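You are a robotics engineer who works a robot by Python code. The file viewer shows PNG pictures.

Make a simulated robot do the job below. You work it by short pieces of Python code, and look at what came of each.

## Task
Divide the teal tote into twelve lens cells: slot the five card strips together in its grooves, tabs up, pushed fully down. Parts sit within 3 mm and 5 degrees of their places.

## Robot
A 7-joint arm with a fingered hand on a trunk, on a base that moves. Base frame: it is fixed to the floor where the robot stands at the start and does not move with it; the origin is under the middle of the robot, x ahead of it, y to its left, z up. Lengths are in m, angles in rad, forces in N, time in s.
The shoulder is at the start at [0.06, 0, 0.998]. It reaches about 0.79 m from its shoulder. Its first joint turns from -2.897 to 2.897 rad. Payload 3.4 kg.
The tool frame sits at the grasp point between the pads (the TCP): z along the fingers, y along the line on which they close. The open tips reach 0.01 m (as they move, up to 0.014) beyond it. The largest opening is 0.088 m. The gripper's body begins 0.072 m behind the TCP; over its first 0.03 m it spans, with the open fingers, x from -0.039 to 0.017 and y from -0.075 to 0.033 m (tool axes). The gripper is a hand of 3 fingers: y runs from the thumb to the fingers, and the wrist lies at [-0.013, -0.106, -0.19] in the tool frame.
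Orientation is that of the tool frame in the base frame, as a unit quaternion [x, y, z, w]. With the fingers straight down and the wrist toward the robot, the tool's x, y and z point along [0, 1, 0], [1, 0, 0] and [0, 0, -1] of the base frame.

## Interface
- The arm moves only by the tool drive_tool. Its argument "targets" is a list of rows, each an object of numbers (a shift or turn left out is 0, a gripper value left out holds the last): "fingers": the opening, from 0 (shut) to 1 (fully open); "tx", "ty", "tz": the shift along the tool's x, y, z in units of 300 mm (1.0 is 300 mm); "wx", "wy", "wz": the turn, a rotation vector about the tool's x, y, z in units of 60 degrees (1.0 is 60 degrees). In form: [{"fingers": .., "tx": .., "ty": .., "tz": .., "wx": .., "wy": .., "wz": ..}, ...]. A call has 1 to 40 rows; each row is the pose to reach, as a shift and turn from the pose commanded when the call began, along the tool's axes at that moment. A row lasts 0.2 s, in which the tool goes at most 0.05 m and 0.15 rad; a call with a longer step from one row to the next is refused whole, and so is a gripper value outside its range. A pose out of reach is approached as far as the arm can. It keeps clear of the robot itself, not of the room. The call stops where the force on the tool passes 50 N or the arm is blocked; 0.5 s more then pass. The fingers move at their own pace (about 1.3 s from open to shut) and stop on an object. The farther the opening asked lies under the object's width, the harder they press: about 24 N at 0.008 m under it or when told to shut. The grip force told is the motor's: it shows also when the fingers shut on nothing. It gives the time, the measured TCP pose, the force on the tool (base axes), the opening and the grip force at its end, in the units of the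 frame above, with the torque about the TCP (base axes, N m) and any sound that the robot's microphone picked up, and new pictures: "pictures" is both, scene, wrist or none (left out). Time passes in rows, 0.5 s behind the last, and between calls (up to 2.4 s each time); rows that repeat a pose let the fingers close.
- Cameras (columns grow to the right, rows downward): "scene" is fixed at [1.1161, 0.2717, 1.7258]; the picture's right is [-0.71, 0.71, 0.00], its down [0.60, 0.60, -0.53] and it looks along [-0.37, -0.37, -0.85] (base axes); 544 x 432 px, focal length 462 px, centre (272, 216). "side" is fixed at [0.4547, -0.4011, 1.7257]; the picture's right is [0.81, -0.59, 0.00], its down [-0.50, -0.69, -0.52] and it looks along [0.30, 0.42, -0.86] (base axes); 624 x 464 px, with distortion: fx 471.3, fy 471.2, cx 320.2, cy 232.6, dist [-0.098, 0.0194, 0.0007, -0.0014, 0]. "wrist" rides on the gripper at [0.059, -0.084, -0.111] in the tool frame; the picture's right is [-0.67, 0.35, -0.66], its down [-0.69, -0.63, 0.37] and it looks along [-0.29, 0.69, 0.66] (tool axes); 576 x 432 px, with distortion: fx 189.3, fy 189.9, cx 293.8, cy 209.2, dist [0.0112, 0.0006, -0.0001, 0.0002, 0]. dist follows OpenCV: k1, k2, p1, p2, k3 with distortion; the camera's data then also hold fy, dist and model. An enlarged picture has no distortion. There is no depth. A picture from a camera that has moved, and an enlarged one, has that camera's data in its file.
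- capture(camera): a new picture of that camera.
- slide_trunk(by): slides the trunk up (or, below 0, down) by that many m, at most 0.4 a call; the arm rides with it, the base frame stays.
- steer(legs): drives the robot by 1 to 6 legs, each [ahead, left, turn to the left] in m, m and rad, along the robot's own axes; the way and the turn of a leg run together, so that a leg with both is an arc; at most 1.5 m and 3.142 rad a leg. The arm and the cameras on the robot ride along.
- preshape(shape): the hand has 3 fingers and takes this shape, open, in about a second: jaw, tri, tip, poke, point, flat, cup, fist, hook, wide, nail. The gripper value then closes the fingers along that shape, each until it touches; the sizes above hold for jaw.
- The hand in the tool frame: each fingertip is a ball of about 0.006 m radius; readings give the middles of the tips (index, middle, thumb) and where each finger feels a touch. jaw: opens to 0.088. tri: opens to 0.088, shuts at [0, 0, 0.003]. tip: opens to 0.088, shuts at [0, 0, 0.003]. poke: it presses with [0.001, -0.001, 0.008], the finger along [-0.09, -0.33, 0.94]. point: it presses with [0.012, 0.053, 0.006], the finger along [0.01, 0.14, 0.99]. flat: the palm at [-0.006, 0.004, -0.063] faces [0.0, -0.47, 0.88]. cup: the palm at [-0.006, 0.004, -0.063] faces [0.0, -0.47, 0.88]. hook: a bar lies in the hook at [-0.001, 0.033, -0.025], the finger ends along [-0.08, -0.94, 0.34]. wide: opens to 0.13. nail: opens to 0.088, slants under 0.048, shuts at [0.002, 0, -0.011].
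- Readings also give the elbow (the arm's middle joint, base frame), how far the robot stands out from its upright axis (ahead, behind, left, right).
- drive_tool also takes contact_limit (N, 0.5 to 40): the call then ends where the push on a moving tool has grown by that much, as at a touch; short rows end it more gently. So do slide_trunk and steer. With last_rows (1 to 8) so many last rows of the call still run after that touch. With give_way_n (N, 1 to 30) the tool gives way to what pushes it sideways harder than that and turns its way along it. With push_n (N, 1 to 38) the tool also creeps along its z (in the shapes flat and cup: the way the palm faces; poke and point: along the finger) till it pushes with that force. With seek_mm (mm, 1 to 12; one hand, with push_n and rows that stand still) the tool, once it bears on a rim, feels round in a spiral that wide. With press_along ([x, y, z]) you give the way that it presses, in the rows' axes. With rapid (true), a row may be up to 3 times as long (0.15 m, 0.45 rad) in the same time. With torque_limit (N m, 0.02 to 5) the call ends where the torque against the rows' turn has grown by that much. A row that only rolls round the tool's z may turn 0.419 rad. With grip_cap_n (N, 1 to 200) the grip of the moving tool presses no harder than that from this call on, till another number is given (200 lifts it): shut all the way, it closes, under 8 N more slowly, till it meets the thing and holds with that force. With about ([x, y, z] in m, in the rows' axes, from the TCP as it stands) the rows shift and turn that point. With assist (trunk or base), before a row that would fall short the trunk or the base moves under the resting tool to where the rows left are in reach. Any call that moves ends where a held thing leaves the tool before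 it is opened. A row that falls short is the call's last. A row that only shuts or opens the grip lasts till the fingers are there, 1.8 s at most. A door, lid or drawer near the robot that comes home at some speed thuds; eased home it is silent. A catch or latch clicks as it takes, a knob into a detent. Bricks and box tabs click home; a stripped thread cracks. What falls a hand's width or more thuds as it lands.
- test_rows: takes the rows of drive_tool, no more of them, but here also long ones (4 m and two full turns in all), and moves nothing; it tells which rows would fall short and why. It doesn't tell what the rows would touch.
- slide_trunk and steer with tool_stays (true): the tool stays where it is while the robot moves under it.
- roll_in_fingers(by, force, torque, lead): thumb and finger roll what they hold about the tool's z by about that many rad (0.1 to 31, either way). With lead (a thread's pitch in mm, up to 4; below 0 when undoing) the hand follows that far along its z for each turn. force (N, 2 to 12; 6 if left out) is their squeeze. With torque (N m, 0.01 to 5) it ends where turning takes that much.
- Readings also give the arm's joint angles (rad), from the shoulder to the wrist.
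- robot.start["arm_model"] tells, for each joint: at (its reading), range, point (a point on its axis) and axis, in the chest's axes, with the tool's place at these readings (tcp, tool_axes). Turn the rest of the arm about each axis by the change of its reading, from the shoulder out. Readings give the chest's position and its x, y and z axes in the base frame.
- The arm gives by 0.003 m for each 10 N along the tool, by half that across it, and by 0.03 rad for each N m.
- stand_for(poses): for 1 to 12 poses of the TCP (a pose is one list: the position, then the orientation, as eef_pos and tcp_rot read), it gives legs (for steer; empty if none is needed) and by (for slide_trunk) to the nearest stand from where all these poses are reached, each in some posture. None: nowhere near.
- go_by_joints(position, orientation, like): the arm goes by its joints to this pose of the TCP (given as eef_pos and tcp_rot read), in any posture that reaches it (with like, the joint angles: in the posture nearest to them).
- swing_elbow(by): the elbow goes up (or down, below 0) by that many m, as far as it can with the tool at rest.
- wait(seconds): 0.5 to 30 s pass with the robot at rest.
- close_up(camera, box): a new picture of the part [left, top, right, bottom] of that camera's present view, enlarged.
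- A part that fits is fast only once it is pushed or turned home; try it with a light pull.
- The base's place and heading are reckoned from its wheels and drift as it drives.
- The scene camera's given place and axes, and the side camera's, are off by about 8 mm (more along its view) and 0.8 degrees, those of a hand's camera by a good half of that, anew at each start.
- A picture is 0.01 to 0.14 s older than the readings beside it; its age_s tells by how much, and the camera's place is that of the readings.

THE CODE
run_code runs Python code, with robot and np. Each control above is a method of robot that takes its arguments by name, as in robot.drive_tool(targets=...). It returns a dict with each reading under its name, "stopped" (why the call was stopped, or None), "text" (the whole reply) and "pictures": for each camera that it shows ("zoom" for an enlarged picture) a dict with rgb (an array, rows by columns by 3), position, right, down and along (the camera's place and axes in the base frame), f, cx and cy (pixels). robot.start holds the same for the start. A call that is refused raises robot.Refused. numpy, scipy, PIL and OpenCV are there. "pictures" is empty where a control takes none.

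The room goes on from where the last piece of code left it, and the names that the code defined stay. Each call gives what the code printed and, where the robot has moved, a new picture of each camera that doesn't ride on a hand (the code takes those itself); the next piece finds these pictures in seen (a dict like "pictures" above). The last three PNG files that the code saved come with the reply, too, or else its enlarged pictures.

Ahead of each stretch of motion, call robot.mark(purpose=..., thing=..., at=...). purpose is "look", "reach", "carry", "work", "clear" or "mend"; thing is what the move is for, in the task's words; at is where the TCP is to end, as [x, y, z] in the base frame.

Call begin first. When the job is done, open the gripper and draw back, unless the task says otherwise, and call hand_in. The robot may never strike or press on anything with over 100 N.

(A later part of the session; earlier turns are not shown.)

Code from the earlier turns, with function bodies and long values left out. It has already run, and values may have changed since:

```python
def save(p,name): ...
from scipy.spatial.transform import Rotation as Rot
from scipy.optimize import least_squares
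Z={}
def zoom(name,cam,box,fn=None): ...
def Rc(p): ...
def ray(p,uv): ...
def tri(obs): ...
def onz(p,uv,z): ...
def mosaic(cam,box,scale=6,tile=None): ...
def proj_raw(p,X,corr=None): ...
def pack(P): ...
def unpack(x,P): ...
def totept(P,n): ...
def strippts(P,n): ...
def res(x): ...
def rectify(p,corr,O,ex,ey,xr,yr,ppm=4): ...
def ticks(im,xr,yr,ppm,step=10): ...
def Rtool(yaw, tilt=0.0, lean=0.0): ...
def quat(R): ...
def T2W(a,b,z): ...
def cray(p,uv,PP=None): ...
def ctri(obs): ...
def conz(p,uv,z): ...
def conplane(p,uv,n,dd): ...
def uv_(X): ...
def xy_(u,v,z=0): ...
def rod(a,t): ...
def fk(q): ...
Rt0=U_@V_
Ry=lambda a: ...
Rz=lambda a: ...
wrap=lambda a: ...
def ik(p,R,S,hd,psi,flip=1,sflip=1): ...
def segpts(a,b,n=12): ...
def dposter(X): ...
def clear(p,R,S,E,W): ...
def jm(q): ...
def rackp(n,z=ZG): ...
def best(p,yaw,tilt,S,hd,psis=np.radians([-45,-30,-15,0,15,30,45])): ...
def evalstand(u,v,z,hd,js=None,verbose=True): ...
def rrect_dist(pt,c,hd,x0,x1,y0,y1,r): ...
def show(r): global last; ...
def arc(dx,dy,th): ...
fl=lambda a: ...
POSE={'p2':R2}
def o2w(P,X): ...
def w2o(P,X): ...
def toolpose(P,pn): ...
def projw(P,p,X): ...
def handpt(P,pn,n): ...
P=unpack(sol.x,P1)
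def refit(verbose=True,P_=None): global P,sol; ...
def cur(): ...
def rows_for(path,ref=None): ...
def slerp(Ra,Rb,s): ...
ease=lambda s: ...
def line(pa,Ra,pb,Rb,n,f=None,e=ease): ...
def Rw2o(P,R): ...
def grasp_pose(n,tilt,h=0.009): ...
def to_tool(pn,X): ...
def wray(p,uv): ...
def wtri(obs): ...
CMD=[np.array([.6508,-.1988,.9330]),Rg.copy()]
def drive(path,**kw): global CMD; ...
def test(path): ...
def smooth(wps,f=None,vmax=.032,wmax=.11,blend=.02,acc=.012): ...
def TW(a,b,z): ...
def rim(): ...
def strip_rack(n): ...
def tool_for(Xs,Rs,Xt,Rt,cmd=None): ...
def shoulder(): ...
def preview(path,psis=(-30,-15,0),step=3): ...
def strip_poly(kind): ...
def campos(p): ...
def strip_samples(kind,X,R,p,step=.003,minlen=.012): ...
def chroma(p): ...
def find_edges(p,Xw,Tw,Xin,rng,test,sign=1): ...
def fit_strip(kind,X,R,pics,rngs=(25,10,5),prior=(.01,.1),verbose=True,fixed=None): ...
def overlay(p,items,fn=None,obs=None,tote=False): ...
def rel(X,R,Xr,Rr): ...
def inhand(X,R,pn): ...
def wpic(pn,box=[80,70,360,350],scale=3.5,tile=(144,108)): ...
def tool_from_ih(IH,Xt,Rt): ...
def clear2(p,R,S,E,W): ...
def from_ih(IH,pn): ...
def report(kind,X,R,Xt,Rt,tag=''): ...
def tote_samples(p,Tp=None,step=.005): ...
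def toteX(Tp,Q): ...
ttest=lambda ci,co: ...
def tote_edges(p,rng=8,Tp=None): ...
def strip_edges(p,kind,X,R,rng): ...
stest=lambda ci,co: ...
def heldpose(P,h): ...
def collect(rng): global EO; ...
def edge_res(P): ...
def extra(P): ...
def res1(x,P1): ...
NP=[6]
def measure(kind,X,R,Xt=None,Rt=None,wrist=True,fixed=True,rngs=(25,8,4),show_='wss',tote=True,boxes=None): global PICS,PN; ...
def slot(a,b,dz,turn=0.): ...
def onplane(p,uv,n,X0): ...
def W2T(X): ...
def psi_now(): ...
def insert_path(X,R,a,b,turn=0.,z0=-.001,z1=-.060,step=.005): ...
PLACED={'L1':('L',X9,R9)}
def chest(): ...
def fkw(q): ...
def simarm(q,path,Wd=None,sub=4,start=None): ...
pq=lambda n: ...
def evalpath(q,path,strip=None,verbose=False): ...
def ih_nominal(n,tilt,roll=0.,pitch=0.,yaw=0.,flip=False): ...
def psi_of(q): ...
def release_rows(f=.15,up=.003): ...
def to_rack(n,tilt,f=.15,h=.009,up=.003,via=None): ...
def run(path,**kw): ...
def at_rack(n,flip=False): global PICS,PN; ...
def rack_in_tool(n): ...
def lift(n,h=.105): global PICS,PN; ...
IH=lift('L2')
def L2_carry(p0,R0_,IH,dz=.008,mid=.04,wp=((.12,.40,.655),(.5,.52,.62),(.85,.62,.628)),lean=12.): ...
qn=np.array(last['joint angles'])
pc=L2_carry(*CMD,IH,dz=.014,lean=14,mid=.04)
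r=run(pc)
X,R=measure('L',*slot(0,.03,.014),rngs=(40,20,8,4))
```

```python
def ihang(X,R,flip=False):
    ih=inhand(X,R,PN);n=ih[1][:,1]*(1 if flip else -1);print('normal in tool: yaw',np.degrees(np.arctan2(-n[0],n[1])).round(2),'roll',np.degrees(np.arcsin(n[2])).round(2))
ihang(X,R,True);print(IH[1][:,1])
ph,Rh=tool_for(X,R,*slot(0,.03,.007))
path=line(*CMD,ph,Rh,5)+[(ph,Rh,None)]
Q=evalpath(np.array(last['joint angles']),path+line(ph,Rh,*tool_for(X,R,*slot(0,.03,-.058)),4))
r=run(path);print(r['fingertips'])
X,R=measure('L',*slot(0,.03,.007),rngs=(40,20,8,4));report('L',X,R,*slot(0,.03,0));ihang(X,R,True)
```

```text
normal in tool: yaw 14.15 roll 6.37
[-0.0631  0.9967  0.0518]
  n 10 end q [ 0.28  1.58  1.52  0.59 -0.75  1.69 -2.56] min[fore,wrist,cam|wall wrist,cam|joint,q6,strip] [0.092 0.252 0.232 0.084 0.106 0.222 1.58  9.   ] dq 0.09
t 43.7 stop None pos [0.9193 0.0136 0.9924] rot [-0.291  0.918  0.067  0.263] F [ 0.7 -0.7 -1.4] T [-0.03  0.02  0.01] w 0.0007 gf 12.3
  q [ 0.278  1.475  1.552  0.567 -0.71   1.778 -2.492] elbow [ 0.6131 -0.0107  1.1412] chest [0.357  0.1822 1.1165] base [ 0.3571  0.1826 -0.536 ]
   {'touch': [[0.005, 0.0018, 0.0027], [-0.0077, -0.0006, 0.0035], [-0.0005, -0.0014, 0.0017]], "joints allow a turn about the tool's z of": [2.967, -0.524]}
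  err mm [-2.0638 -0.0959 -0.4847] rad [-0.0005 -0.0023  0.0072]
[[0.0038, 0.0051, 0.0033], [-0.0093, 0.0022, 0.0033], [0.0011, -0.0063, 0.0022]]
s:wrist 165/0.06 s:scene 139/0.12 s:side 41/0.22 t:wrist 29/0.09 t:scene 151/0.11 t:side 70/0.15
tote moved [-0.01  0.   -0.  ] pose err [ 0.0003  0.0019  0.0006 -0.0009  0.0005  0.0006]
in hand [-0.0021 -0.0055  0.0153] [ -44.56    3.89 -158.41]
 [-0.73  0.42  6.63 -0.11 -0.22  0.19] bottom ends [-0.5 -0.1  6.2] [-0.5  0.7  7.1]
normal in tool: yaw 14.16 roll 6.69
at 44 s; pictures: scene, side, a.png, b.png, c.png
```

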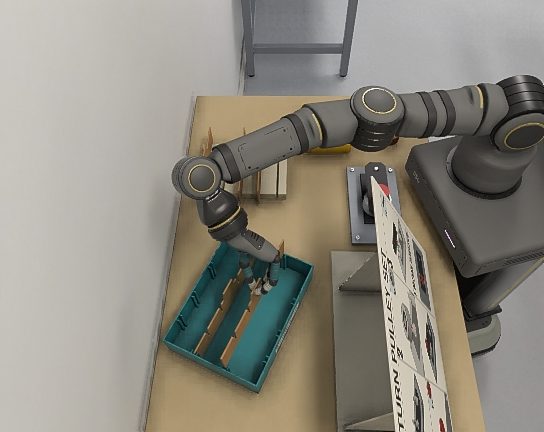

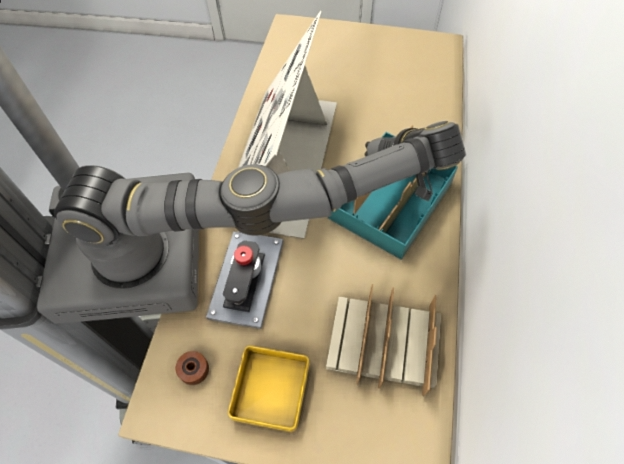

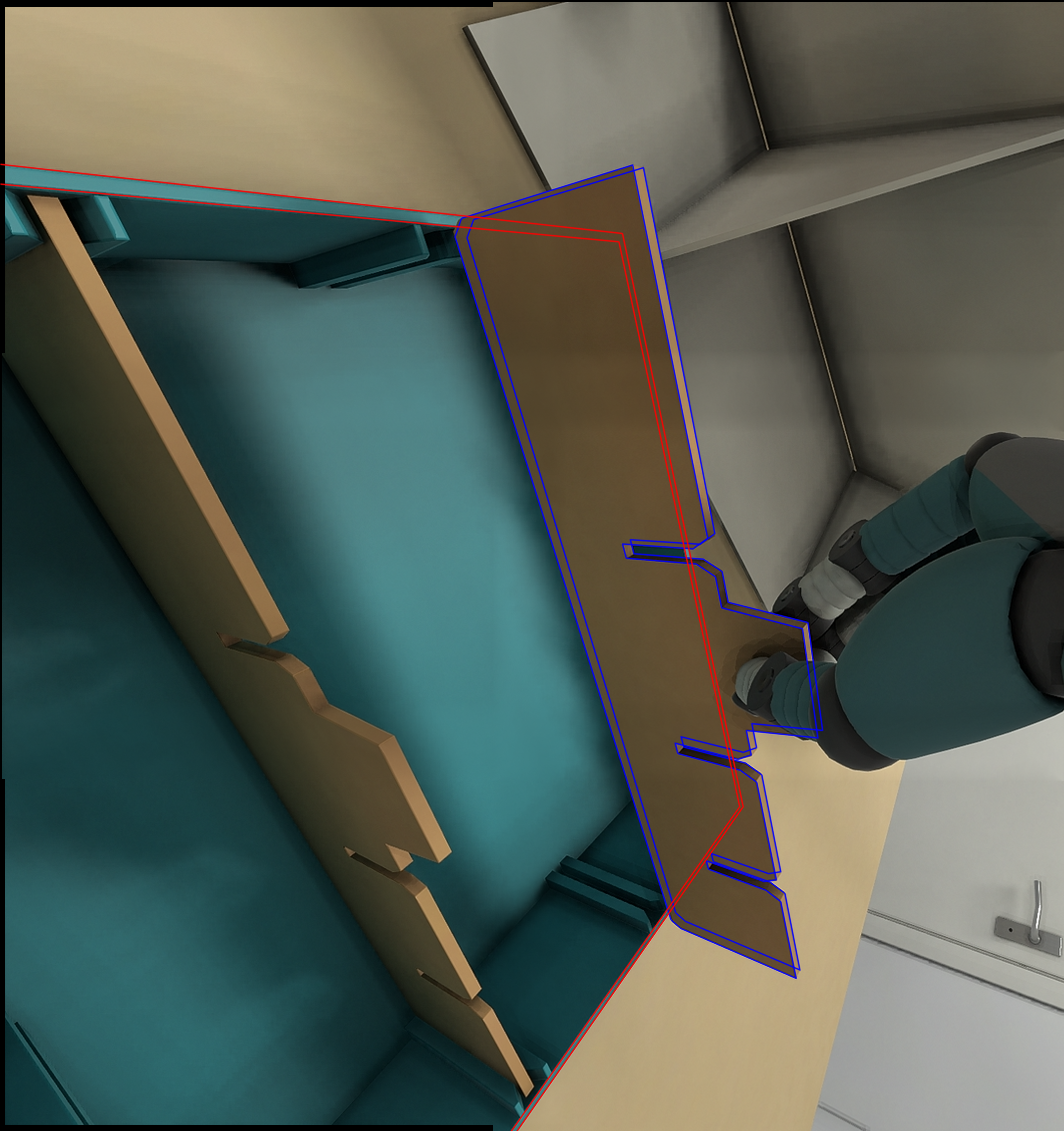

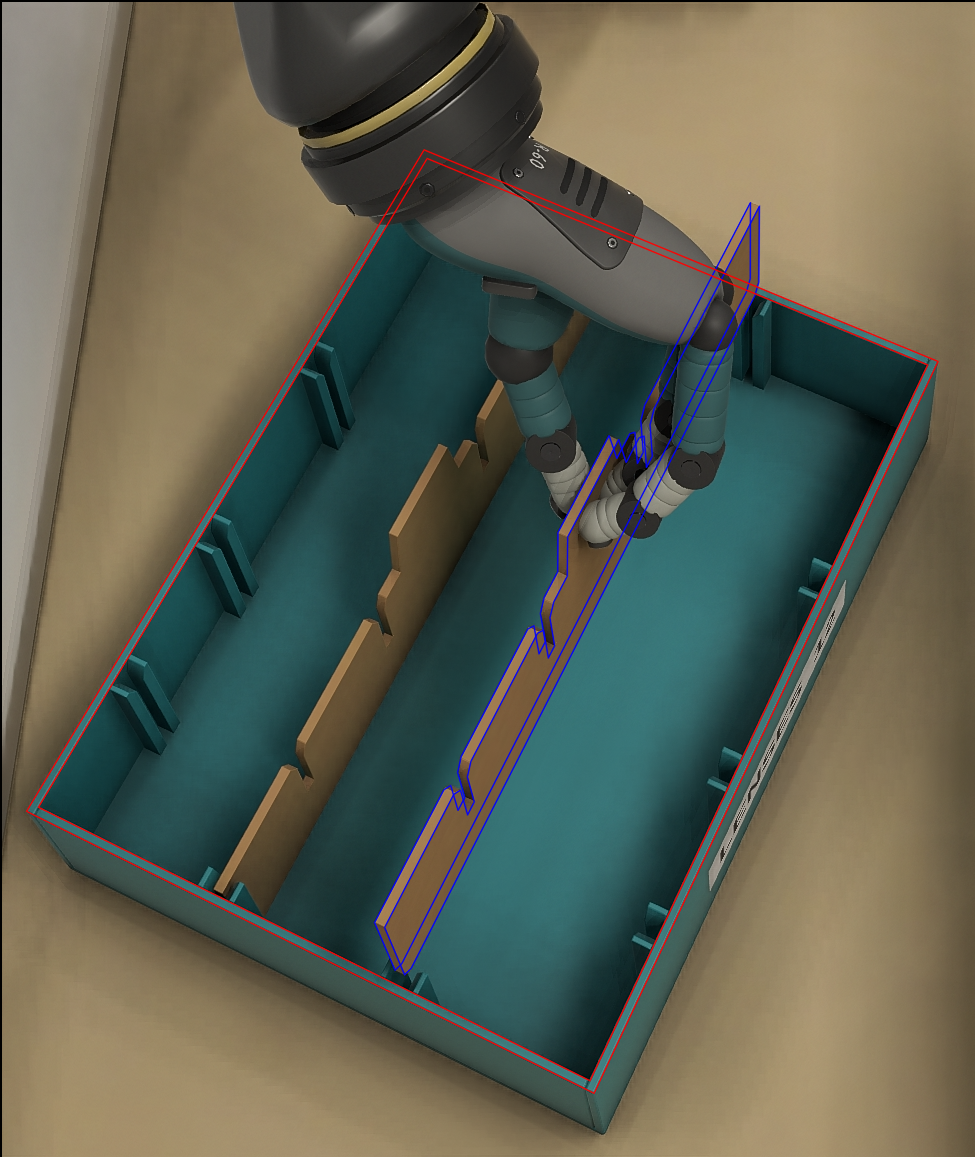

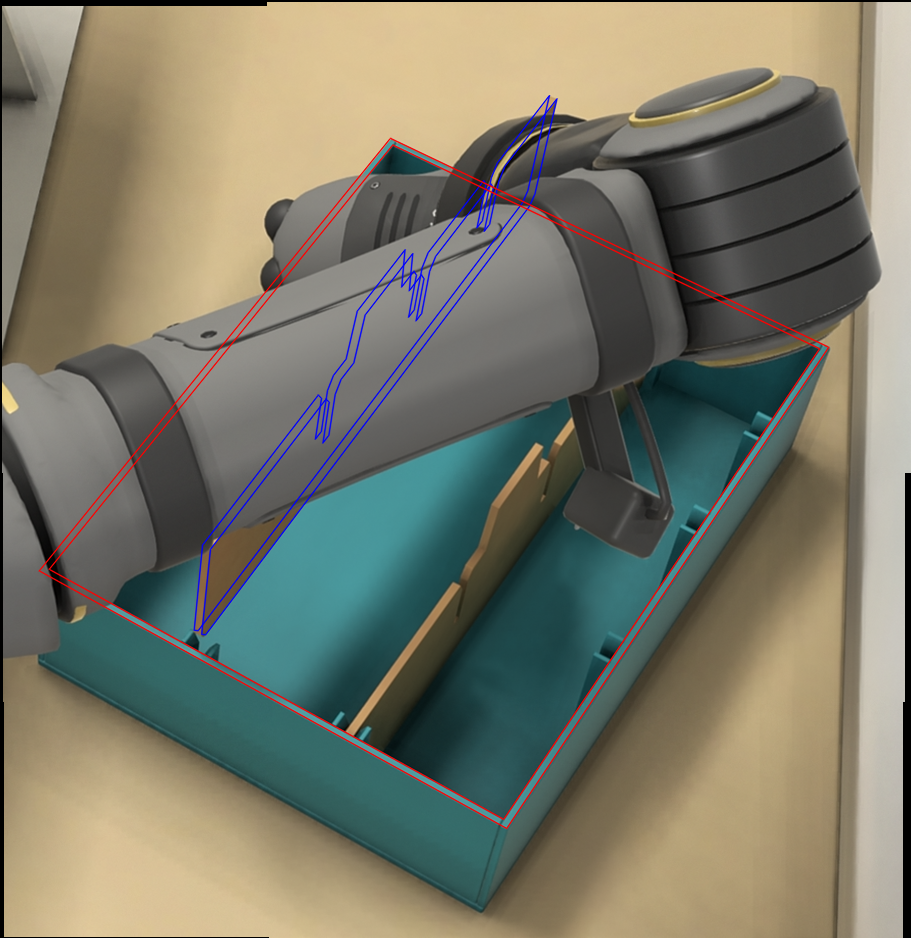

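```python
path=insert_path(X,R,0,.03,z0=.004)
robot.mark(purpose='work',thing='second long card strip into the tote grooves',at=fl(path[-1][0]))
r=run(path,contact_limit=8)
X,R=measure('L',*slot(0,.03,-.056),rngs=(15,6,4));report('L',X,R,*slot(0,.03,0))
```

```text
t 46.9 stop None pos [0.9206 0.0137 0.9295] rot [-0.285  0.92   0.068  0.26 ] F [-0.7 -1.2  6.5] T [ 0.03  0.   -0.04] w 0.0007 gf 13.5
  q [ 0.279  1.576  1.492  0.576 -0.723  1.691 -2.562] elbow [ 0.6121 -0.0142  1.1133] chest [0.3556 0.1821 1.1173] base [ 0.3571  0.1826 -0.536 ]
   {'touch': [[0.0043, 0.002, 0.0018], [-0.0088, 0.0002, 0.0026], [-0.0007, -0.0018, 0.002]], "joints allow a turn about the tool's z of": [6.283, -0.524]}
  err mm [-1.6389  0.1667  3.2015] rad [ 0.0019  0.0013 -0.0007]
s:wrist 58/0.04 s:scene 120/0.10 s:side 13/0.28 t:wrist 58/0.14 t:scene 151/0.14 t:side 122/0.21
tote moved [ 0.15  0.07 -0.03] pose err [ 0.0015  0.0015  0.0006  0.0039 -0.0012 -0.0032]
in hand [-0.0019 -0.0042  0.0145] [ -45.1     5.63 -159.31]
 [  0.31   0.31 -55.86  -1.01  -0.02   0.06] bottom ends [  0.3  -0.8 -55.9] [  0.3  -0.5 -55.8]
at 47 s; pictures: scene, side, a.png, b.png, c.png
```

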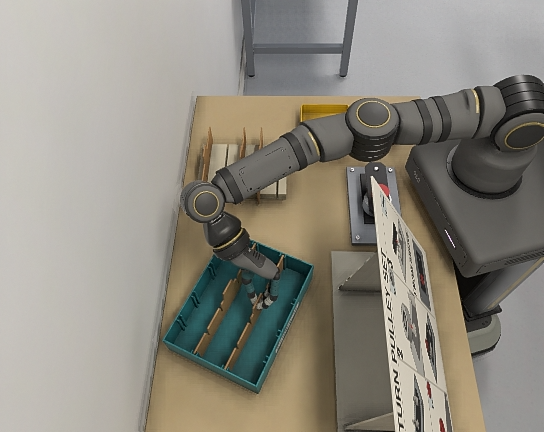

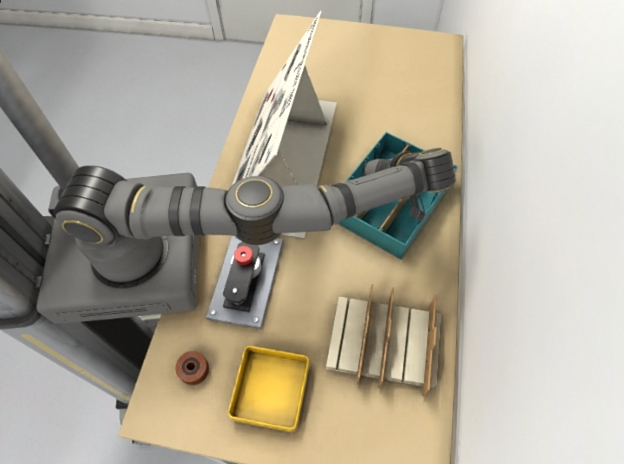

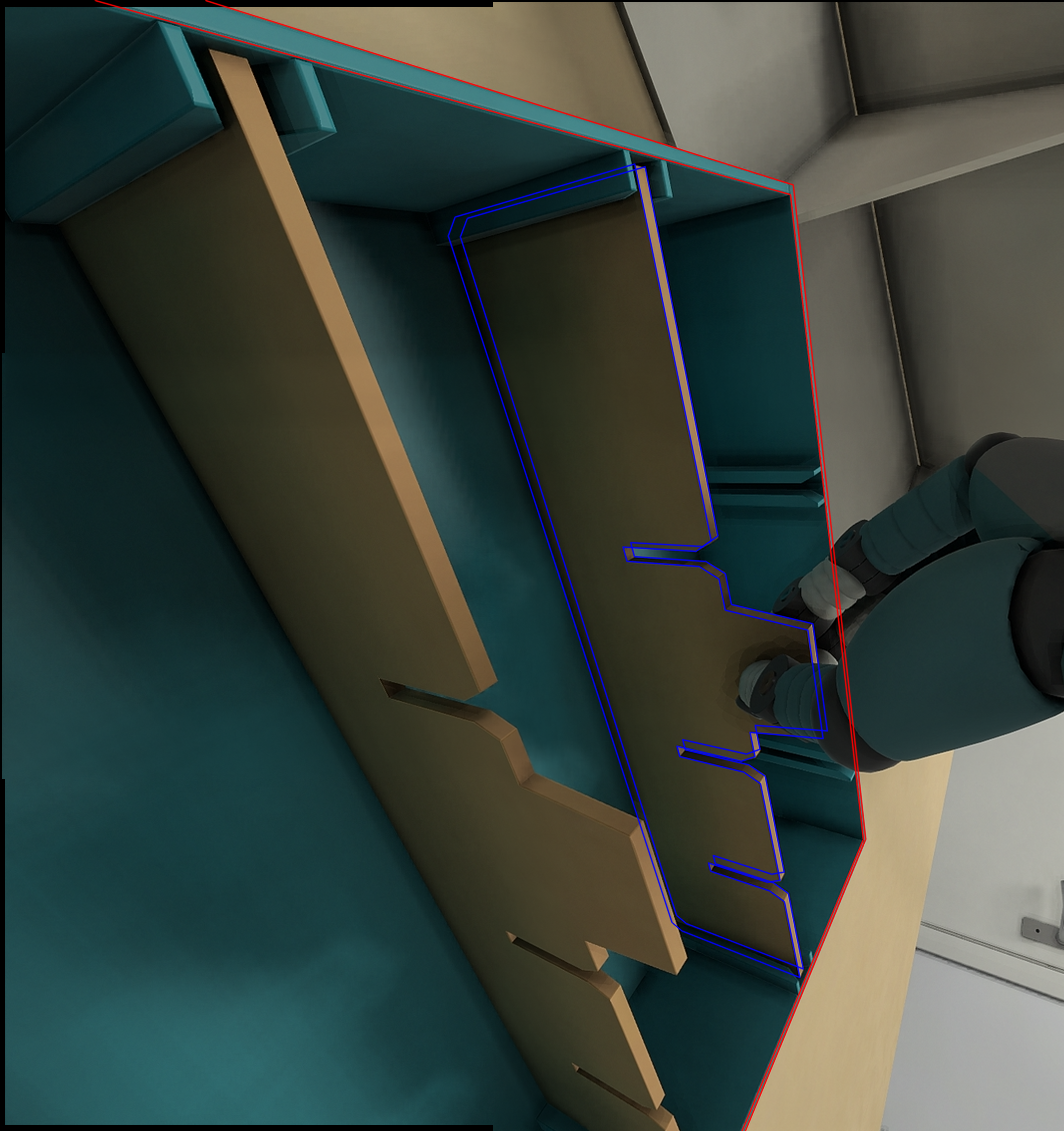

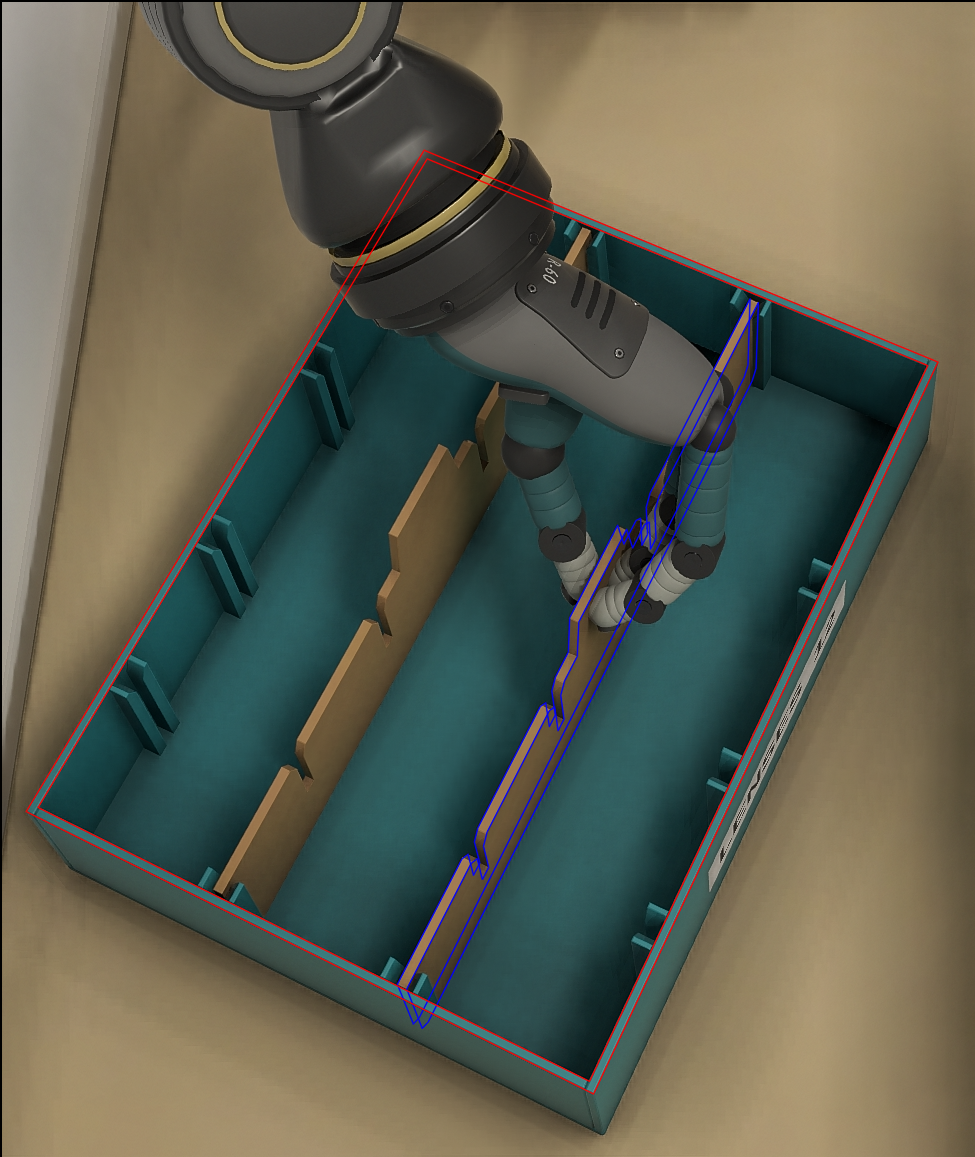

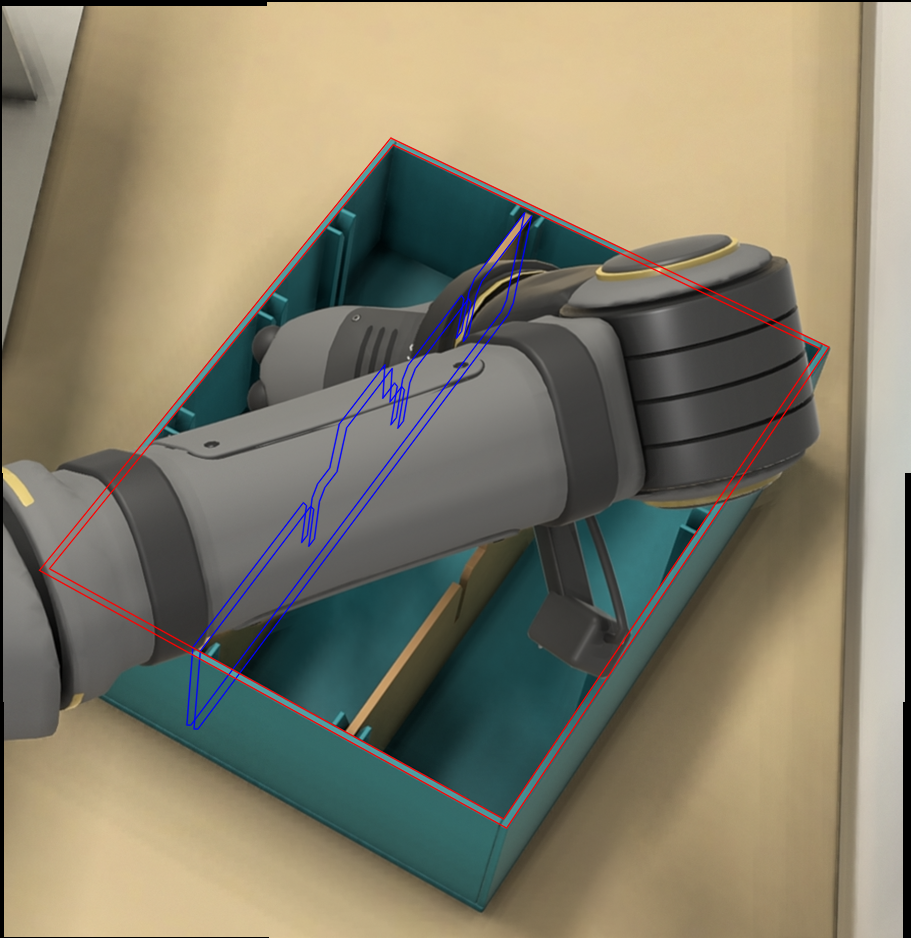

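```python
PLACED['L2']=('L',X,R)
def back_path(n,tilt,lean=14,mid=.035,wp=((.15,.63,.63),(.5,.52,.62),(.85,.41,.635))):
    pg,Rg=grasp_pose(n,tilt);p0,R0_=CMD;p0=p0+[0,0,.003];pu=p0+[0,0,.06];pe=pg+[0,0,.065]
    an=-np.radians(168);D=Rz(-an)@Rg;wps=[(p0,R0_),(pu,R0_)]
    for s,u,v in wp:
        b=np.sin(np.pi*s);R=Rz(an*s)@slerp(R0_,D,s)
        h=R@Rt0.T[:,2];ax=np.cross(h,[0,0,-1.]);R=Rot.from_rotvec(ax/np.linalg.norm(ax)*np.radians(lean)*b).as_matrix()@R
        wps.append((w2o(P,xy_(u,v,pu[2]+s*(pe[2]-pu[2])+mid*b))[0],R))
    pa=smooth(wps+[(pe,Rg),(pg,Rg)],f=.15,blend=.022,vmax=.036,wmax=.13,acc=.01)
    return [(p,R,.2 if i<6 else .15) for i,(p,R,_) in enumerate(pa)]+[(pg,Rg,.15)]
def S_carry(p0,R0_,IH,a,dz=.008):
    ph,Rh=tool_from_ih(IH,*slot(a,0,dz,np.pi/2));pe=np.r_[ph[:2],p0[2]+.0]
    return smooth([(p0,R0_),(pe,Rh),(ph,Rh)],blend=.02,vmax=.032,wmax=.11,acc=.009)
qn=np.array(last['joint angles'])
for tilt in (-5,-12):
  for kw in (dict(),dict(lean=22,mid=.04)):
    pa=back_path('S1',tilt,**kw);print(tilt,kw);Q=evalpath(qn,pa);print('  psi',psi_of(Q[-1]))
  for roll,yaw in ((0,0),(7,0),(7,-14)):
    IH=ih_nominal('S1',tilt,roll=roll,yaw=yaw);p0,R0_,_=pa[-1];pl=line(p0,R0_,p0+[0,0,.1],R0_,6)
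    pc=S_carry(*pl[-1][:2],IH,.075);pc2=line(*pc[-1][:2],*tool_from_ih(IH,*slot(.075,0,-.058,np.pi/2)),6);Q2=evalpath(Q[-1],pl+pc+pc2,('S',IH));print('  psi',psi_of(Q2[-1]))
print('wall line',[uv_(conz(Z['sc_R'],q,P['tote'][3])).round(4) for q in ((3,255),(41,3))],[uv_(conz(Z['sd_T'],q,P['tote'][3])).round(4) for q in ((838,830),(857,10))])
```

```text
-5 {}
  n 32 end q [ 0.66  0.42  0.26  2.04 -1.11  0.09  0.89] min[fore,wrist,cam|wall wrist,cam|joint,q6,strip] [0.093 0.186 0.108 0.083 0.105 0.255 0.087 9.   ] dq 0.21
  psi -6
-5 {'lean': 22, 'mid': 0.04}
  n 33 end q [ 0.7   0.43  0.3   2.04 -1.18  0.1   0.95] min[fore,wrist,cam|wall wrist,cam|joint,q6,strip] [0.093 0.192 0.108 0.083 0.105 0.255 0.1   9.   ] dq 0.21
  psi -7
  n 30 end q [ 0.27  1.25  1.05  1.04 -0.88  0.68 -0.37] min[fore,wrist,cam|wall wrist,cam|joint,q6,strip] [0.073 0.166 0.106 0.153 0.202 0.53  0.132 0.023] dq 0.16
  psi -55
  n 30 end q [ 0.37  1.25  1.07  1.18 -0.89  0.5  -0.36] min[fore,wrist,cam|wall wrist,cam|joint,q6,strip] [0.083 0.158 0.102 0.163 0.207 0.53  0.132 0.023] dq 0.16
  psi -57
  n 30 end q [ 0.37  1.39  1.24  1.01 -0.79  0.71 -0.8 ] min[fore,wrist,cam|wall wrist,cam|joint,q6,strip] [0.092 0.169 0.102 0.136 0.192 0.53  0.132 0.023] dq 0.17
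  psi -68
-12 {}
  n 32 end q [ 0.68  0.44  0.36  2.05 -1.57  0.25  1.29] min[fore,wrist,cam|wall wrist,cam|joint,q6,strip] [0.093 0.179 0.104 0.083 0.105 0.255 0.246 9.   ] dq 0.23
  psi -9
-12 {'lean': 22, 'mid': 0.04}
  n 33 end q [ 0.75  0.45  0.43  2.05 -1.58  0.27  1.29] min[fore,wrist,cam|wall wrist,cam|joint,q6,strip] [0.092 0.187 0.104 0.083 0.105 0.255 0.271 9.   ] dq 0.25
  psi -10
  n 30 end q [ 0.26  1.18  0.97  1.16 -1.01  0.57 -0.22] min[fore,wrist,cam|wall wrist,cam|joint,q6,strip] [0.069 0.15  0.098 0.174 0.213 0.519 0.273 0.023] dq 0.2
  psi -50
  n 30 end q [ 0.34  1.15  0.96  1.29 -1.05  0.39 -0.16] min[fore,wrist,cam|wall wrist,cam|joint,q6,strip] [0.073 0.141 0.095 0.184 0.218 0.519 0.273 0.023] dq 0.2
  psi -49
  n 30 end q [ 0.41  1.32  1.18  1.17 -0.91  0.55 -0.69] min[fore,wrist,cam|wall wrist,cam|joint,q6,strip] [0.089 0.15  0.093 0.159 0.204 0.519 0.273 0.023] dq 0.2
  psi -64
wall line [array([0.2371, 0.8147, 0.8624]), array([0.1323, 0.8125, 0.8624])] [array([0.5318, 0.824 , 0.8624]), array([0.9228, 0.8323, 0.8624])]
at 47 s; pictures: none, as the robot has not moved
```

```python
VW=.815
path=release_rows(.2)+back_path('S1',-14,lean=18,mid=.035);Q=evalpath(qn,path)
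robot.mark(purpose='clear',thing='second long card strip',at=fl(path[1][0]))
r=run(path[:2],grip_cap_n=200)
robot.mark(purpose='reach',thing='first short card strip',at=fl(path[-1][0]))
r=run(path[2:]);print(r['fingertips'])
at_rack('S1');y=rack_in_tool('S1')
```

```text
n 34 end q [ 0.73  0.45  0.44  2.05 -1.62  0.31  1.32] min[fore,wrist,cam|wall wrist,cam|joint,q6,strip] [0.093 0.179 0.102 0.093 0.115 0.255 0.312 9.   ] dq 0.25
t 47.9 stop None pos [0.9208 0.0138 0.929 ] rot [-0.284  0.92   0.069  0.26 ] F [ 0.3 -0.5 -1. ] T [-0.03  0.    0.  ] w 0.0119 gf 0.1
  q [ 0.281  1.576  1.491  0.578 -0.721  1.691 -2.56 ] elbow [ 0.6121 -0.0142  1.1133] chest [0.3565 0.1814 1.1154] base [ 0.3571  0.1826 -0.536 ]
   {"joints allow a turn about the tool's z of": [6.283, -0.524]}
  err mm [-1.4389  0.2667 -0.2985] rad [ 0.0043  0.002  -0.002 ]
t 54.5 stop None pos [ 0.6852 -0.2224  0.9322] rot [ 0.925  0.36  -0.114  0.043] F [-0.5  0.4  0.8] T [0.04 0.   0.03] w 0.0124 gf 0.1
  q [ 0.895  0.497  0.616  2.046 -1.653  0.386  1.295] elbow [0.4472 0.0075 1.3315] chest [0.3565 0.1823 1.1152] base [ 0.3571  0.1826 -0.536 ]
   {"joints allow a turn about the tool's z of": [2.793, -0.175]}
  err mm [ 0.3349  1.1107 -0.1973] rad [0.0019 0.0016 0.0005]
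[[0.0053, 0.0115, 0.003], [-0.0103, 0.0118, 0.0029], [-0.0004, -0.0137, 0.0024]]
tab centre in tool [[-0.0051  0.0002 -0.0095]]
 wrist: n=77 med=0.08
in tool [0.0012 0.0004 0.0114] normal [-0.0007 -1.      0.0028]
grip point in tool [-0.001   0.0003  0.0027]
at 55 s; pictures: scene, side, a.png, b.png, c.png
```

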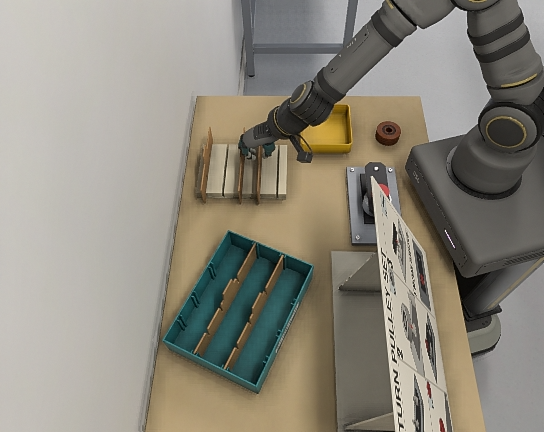

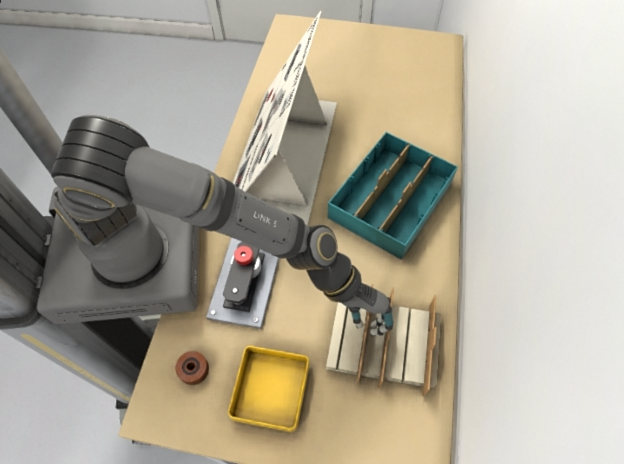

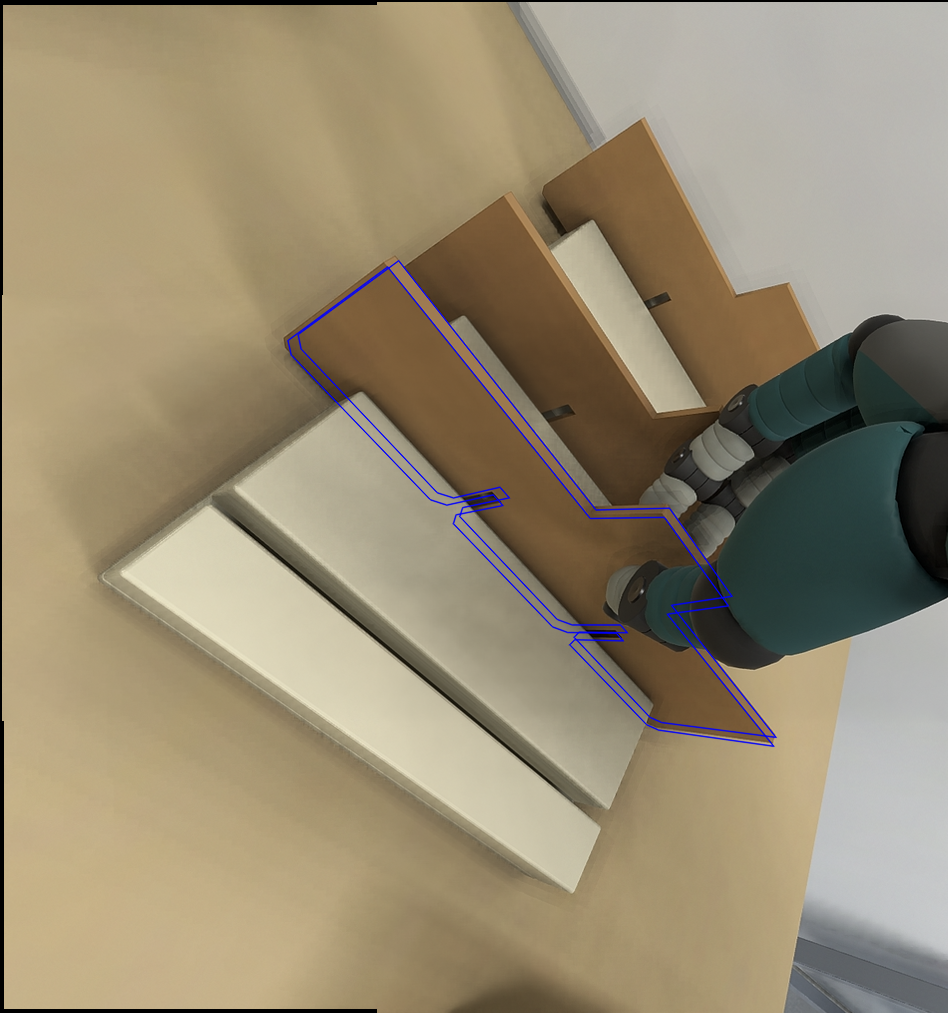

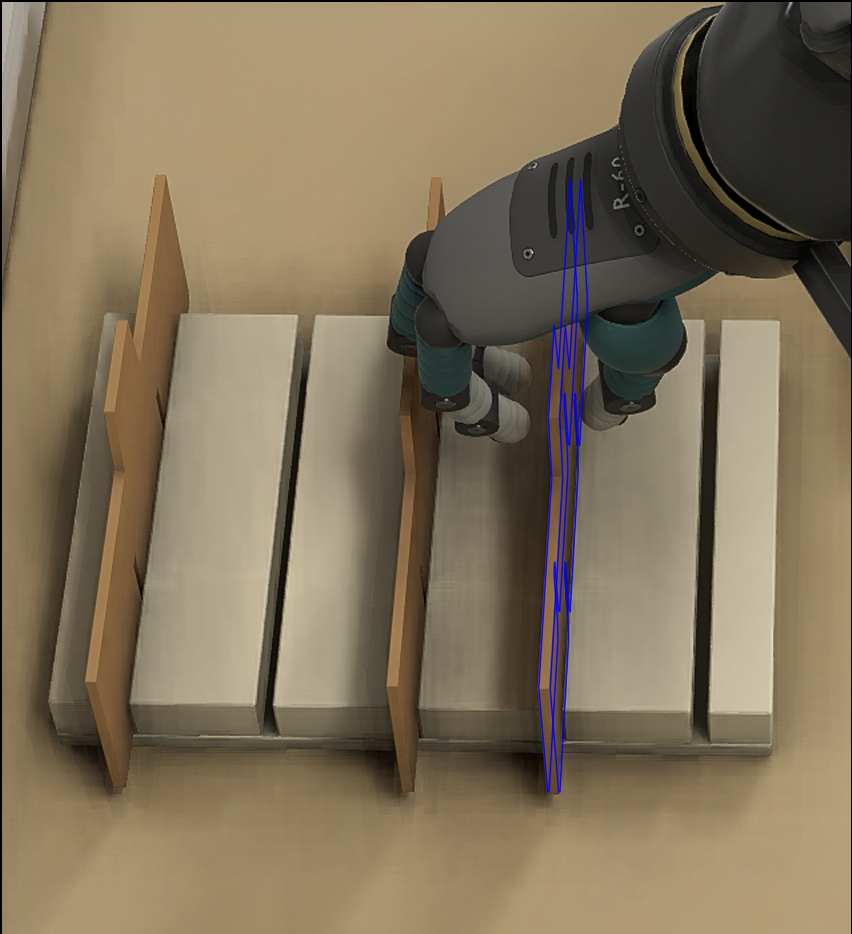

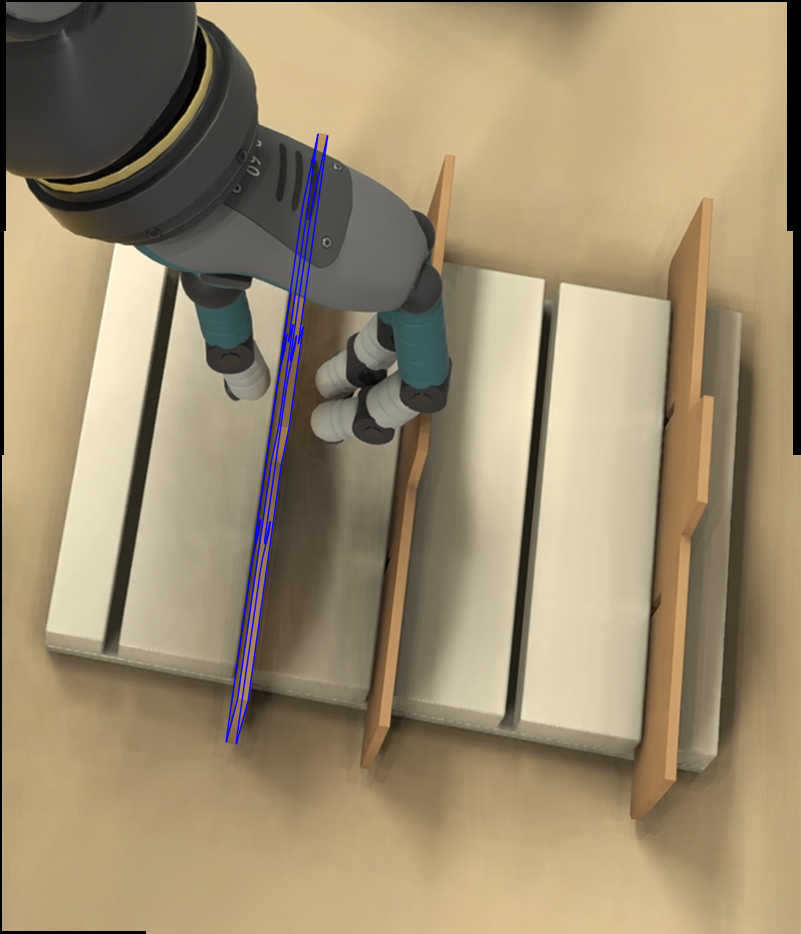

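```python
def pinch(y):
    p0,R0_=CMD;pg=p0+R0_@np.array([0,np.clip(y[1]+.0008,-.002,.002),0])
    r=drive([(pg,R0_,.06),(pg,R0_,0.),(pg,R0_,0.)]);print(r['fingertips']);assert len(r.get('touch',[]))>=2
pinch(y)
robot.mark(purpose='carry',thing='first short card strip',at=fl(w2o(P,TW(.075,0,rim()+.008))[0]))
IH=lift('S1')
qn=np.array(last['joint angles']);pc=S_carry(*CMD,IH,.075,dz=.012);pc2=line(*pc[-1][:2],*tool_from_ih(IH,*slot(.075,0,-.058,np.pi/2)),6);Q=evalpath(qn,pc+pc2,('S',IH))
poly=strip_poly('S');print([round(float(o2w(P,p+(IH[0]+np.c_[poly[:,0],0*poly[:,0],poly[:,1]]@IH[1].T)@R.T)[:,2].min()),3) for p,R,_ in pc])
```

```text
t 56.1 stop None pos [ 0.685  -0.2249  0.9317] rot [ 0.925  0.361 -0.113  0.042] F [ 0.1 -0.5  0.2] T [-0.01 -0.05  0.01] w 0.0 gf 24.1
  q [ 0.895  0.501  0.616  2.04  -1.649  0.386  1.288] elbow [0.4497 0.0072 1.33  ] chest [0.3565 0.1824 1.1152] base [ 0.3571  0.1826 -0.536 ]
   {'mean force': [-0.01, -0.17, 0.17], 'touch': [[0.0039, 0.002, 0.0032], [-0.0097, 0.0018, 0.0032], [0.0001, -0.0011, 0.0019]], "joints allow a turn about the tool's z of": [2.793, -0.175]}
  err mm [-0.6412 -0.5417 -0.6973] rad [0.0047 0.0006 0.0023]
[[0.0045, 0.0047, 0.0031], [-0.0088, 0.005, 0.0028], [-0.0004, -0.0041, 0.0022]]
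t 59.1 stop None pos [ 0.6882 -0.2244  1.037 ] rot [ 0.925  0.36  -0.113  0.042] F [ 0.6 -0.7 -0.1] T [-0.01 -0.01 -0.01] w 0.0 gf 23.8
  q [ 1.145  0.274  0.887  1.962 -0.904  0.48   0.578] elbow [0.4258 0.0609 1.3621] chest [0.3564 0.1825 1.1152] base [ 0.3571  0.1826 -0.536 ]
   {'touch': [[0.0048, 0.0026, 0.0032], [-0.0085, 0.0017, 0.0032], [-0.0005, -0.0011, 0.002]], "joints allow a turn about the tool's z of": [2.443, -2.269]}
  err mm [ 2.5588 -0.0417 -0.3973] rad [0.0045 0.0005 0.0004]
[[0.0049, 0.0048, 0.003], [-0.0081, 0.0052, 0.0036], [-0.0004, -0.0041, 0.0022]]
 wrist: n=98 med=0.56
shift [ 1.42  0.6   4.33  4.42 -2.1   0.78]
  n 24 end q [ 0.28  1.14  0.93  1.28 -1.23  0.42  0.  ] min[fore,wrist,cam|wall wrist,cam|joint,q6,strip] [0.064 0.141 0.095 0.202 0.232 0.593 0.424 0.033] dq 0.12
[0.975, 0.975, 0.975, 0.975, 0.975, 0.975, 0.975, 0.975, 0.975, 0.976, 0.976, 0.976, 0.977, 0.977, 0.971, 0.953, 0.939, 0.934]
at 59 s; pictures: scene, side, a.png
```

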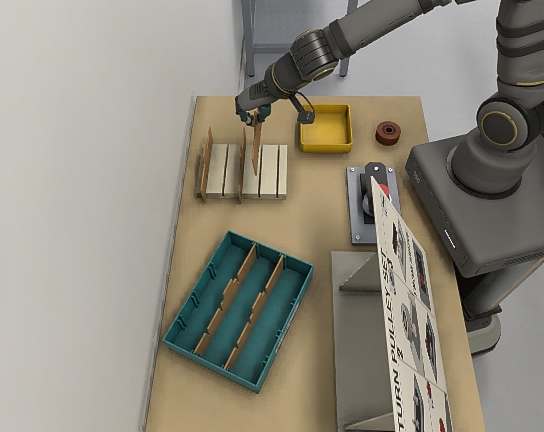

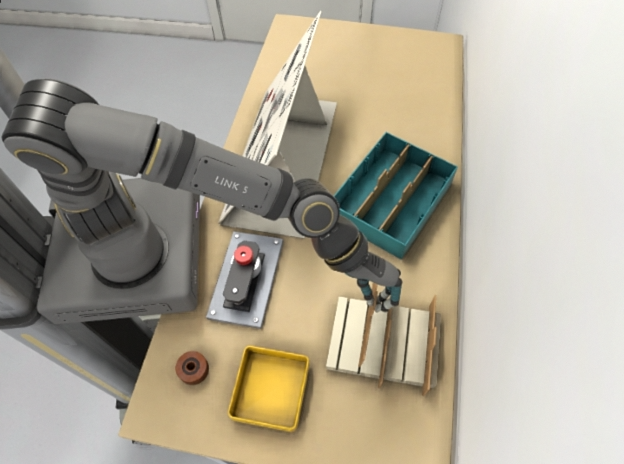

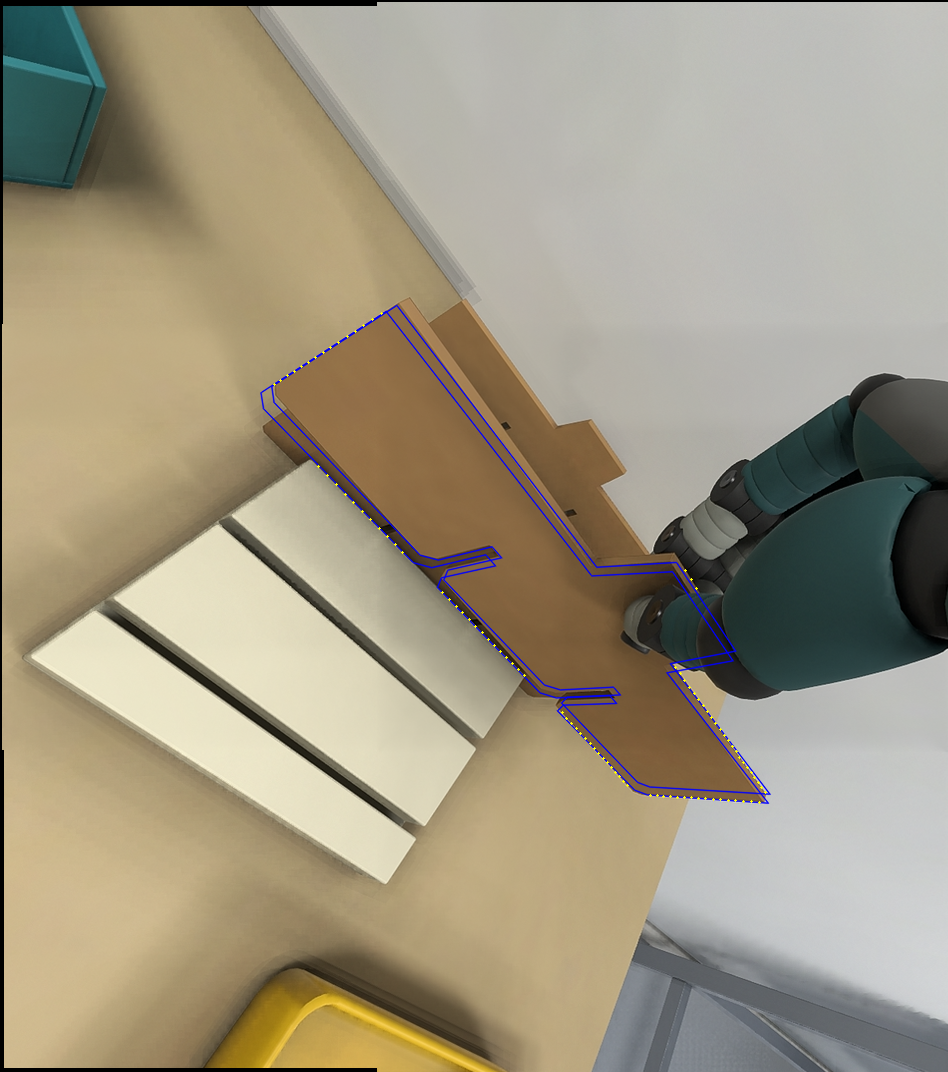

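```python
def pnp(kind,X,R,p,pts):
    Q=np.array([q for q,_ in pts]);U=np.array([u for _,u in pts],float)
    f=lambda x:(projw(P,p,X+x[:3]+Q@(Rot.from_rotvec(x[3:]).as_matrix()@R).T)-U).ravel()
    s=least_squares(f,np.zeros(6),x_scale=.01);print('pnp',np.abs(s.fun).max());return X+s.x[:3],Rot.from_rotvec(s.x[3:]).as_matrix()@R
X0,R0s=strip_rack('S1');X0=X0+[0,0,.105];w=PICS[0]
X,R=pnp('S',X0,R0s,w,[((.089,-.0015,0),(411,298)),((.089,.0015,-.05),(272,388)),((-.089,.0015,0),(768,802)),((-.086,.0015,-.054),(646,795)),((.016,-.0015,.022),(676,554))])
print(rel(X,R,X0,R0s))
X,R,o=fit_strip('S',X,R,[w],rngs=(4,3),prior=(.002,.02));print(rel(X,R,X0,R0s));overlay(w,[('S',X,R)],'a.png',o)
IH=inhand(X,R,PN)
pc=S_carry(*CMD,IH,.075,dz=.012);pc2=line(*pc[-1][:2],*tool_from_ih(IH,*slot(.075,0,-.058,np.pi/2)),6);Q=evalpath(qn,pc+pc2,('S',IH))
```

```text
pnp 7.84139873141612
[ 1.5  -1.59  4.41  5.22 -1.08 -0.67]
 wrist: n=99 med=0.51
[ 1.46  0.39  4.15  4.55 -2.05  0.68]
  n 24 end q [ 0.29  1.14  0.94  1.28 -1.22  0.42 -0.  ] min[fore,wrist,cam|wall wrist,cam|joint,q6,strip] [0.064 0.141 0.095 0.202 0.232 0.593 0.421 0.033] dq 0.12
at 59 s; pictures: a.png
```

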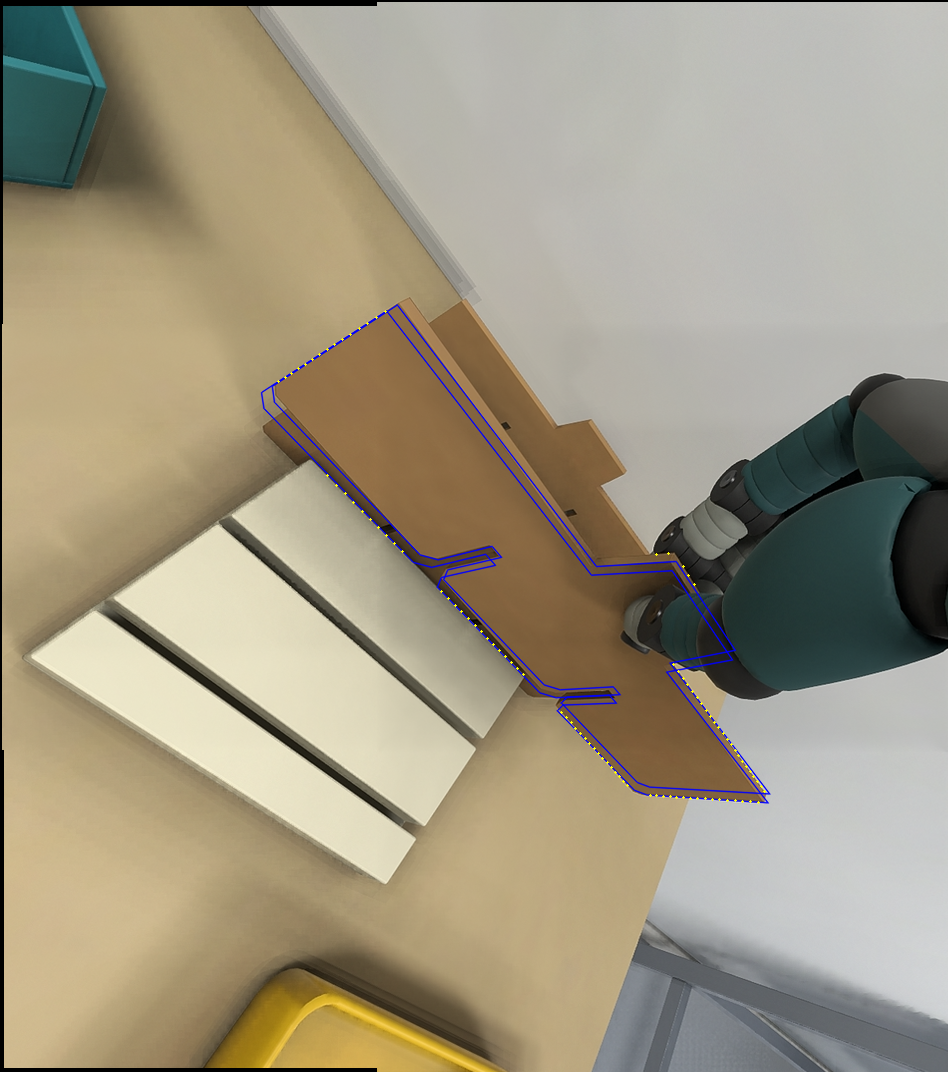

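```python
def hold_fixed(n,h=.105,init=None):
    a=mosaic('scene',[185,80,296,205],scale=6);b=mosaic('side',[330,245,470,400],scale=6)
    X0,R0s=strip_rack(n);X0=X0+[0,0,h];X,R=init or (X0,R0s@Rot.from_euler('x',4,degrees=True).as_matrix())
    X,R,o=fit_strip('S',X,R,[a,b,PICS[0]],rngs=(14,8,4,3),prior=(.003,.05));print(rel(X,R,X0,R0s))
    for p,fn in zip((PICS[0],a,b),('a.png','b.png','c.png')): overlay(p,[('S',X,R)],fn,o)
    return X,R
X,R=hold_fixed('S1')
```

```text
scene: n=102 med=0.36 side: n=86 med=0.27 wrist: n=87 med=0.38
[ 1.93 -2.74  1.92  4.55 -1.73 -1.36]
at 59 s; pictures: a.png, b.png, c.png
```

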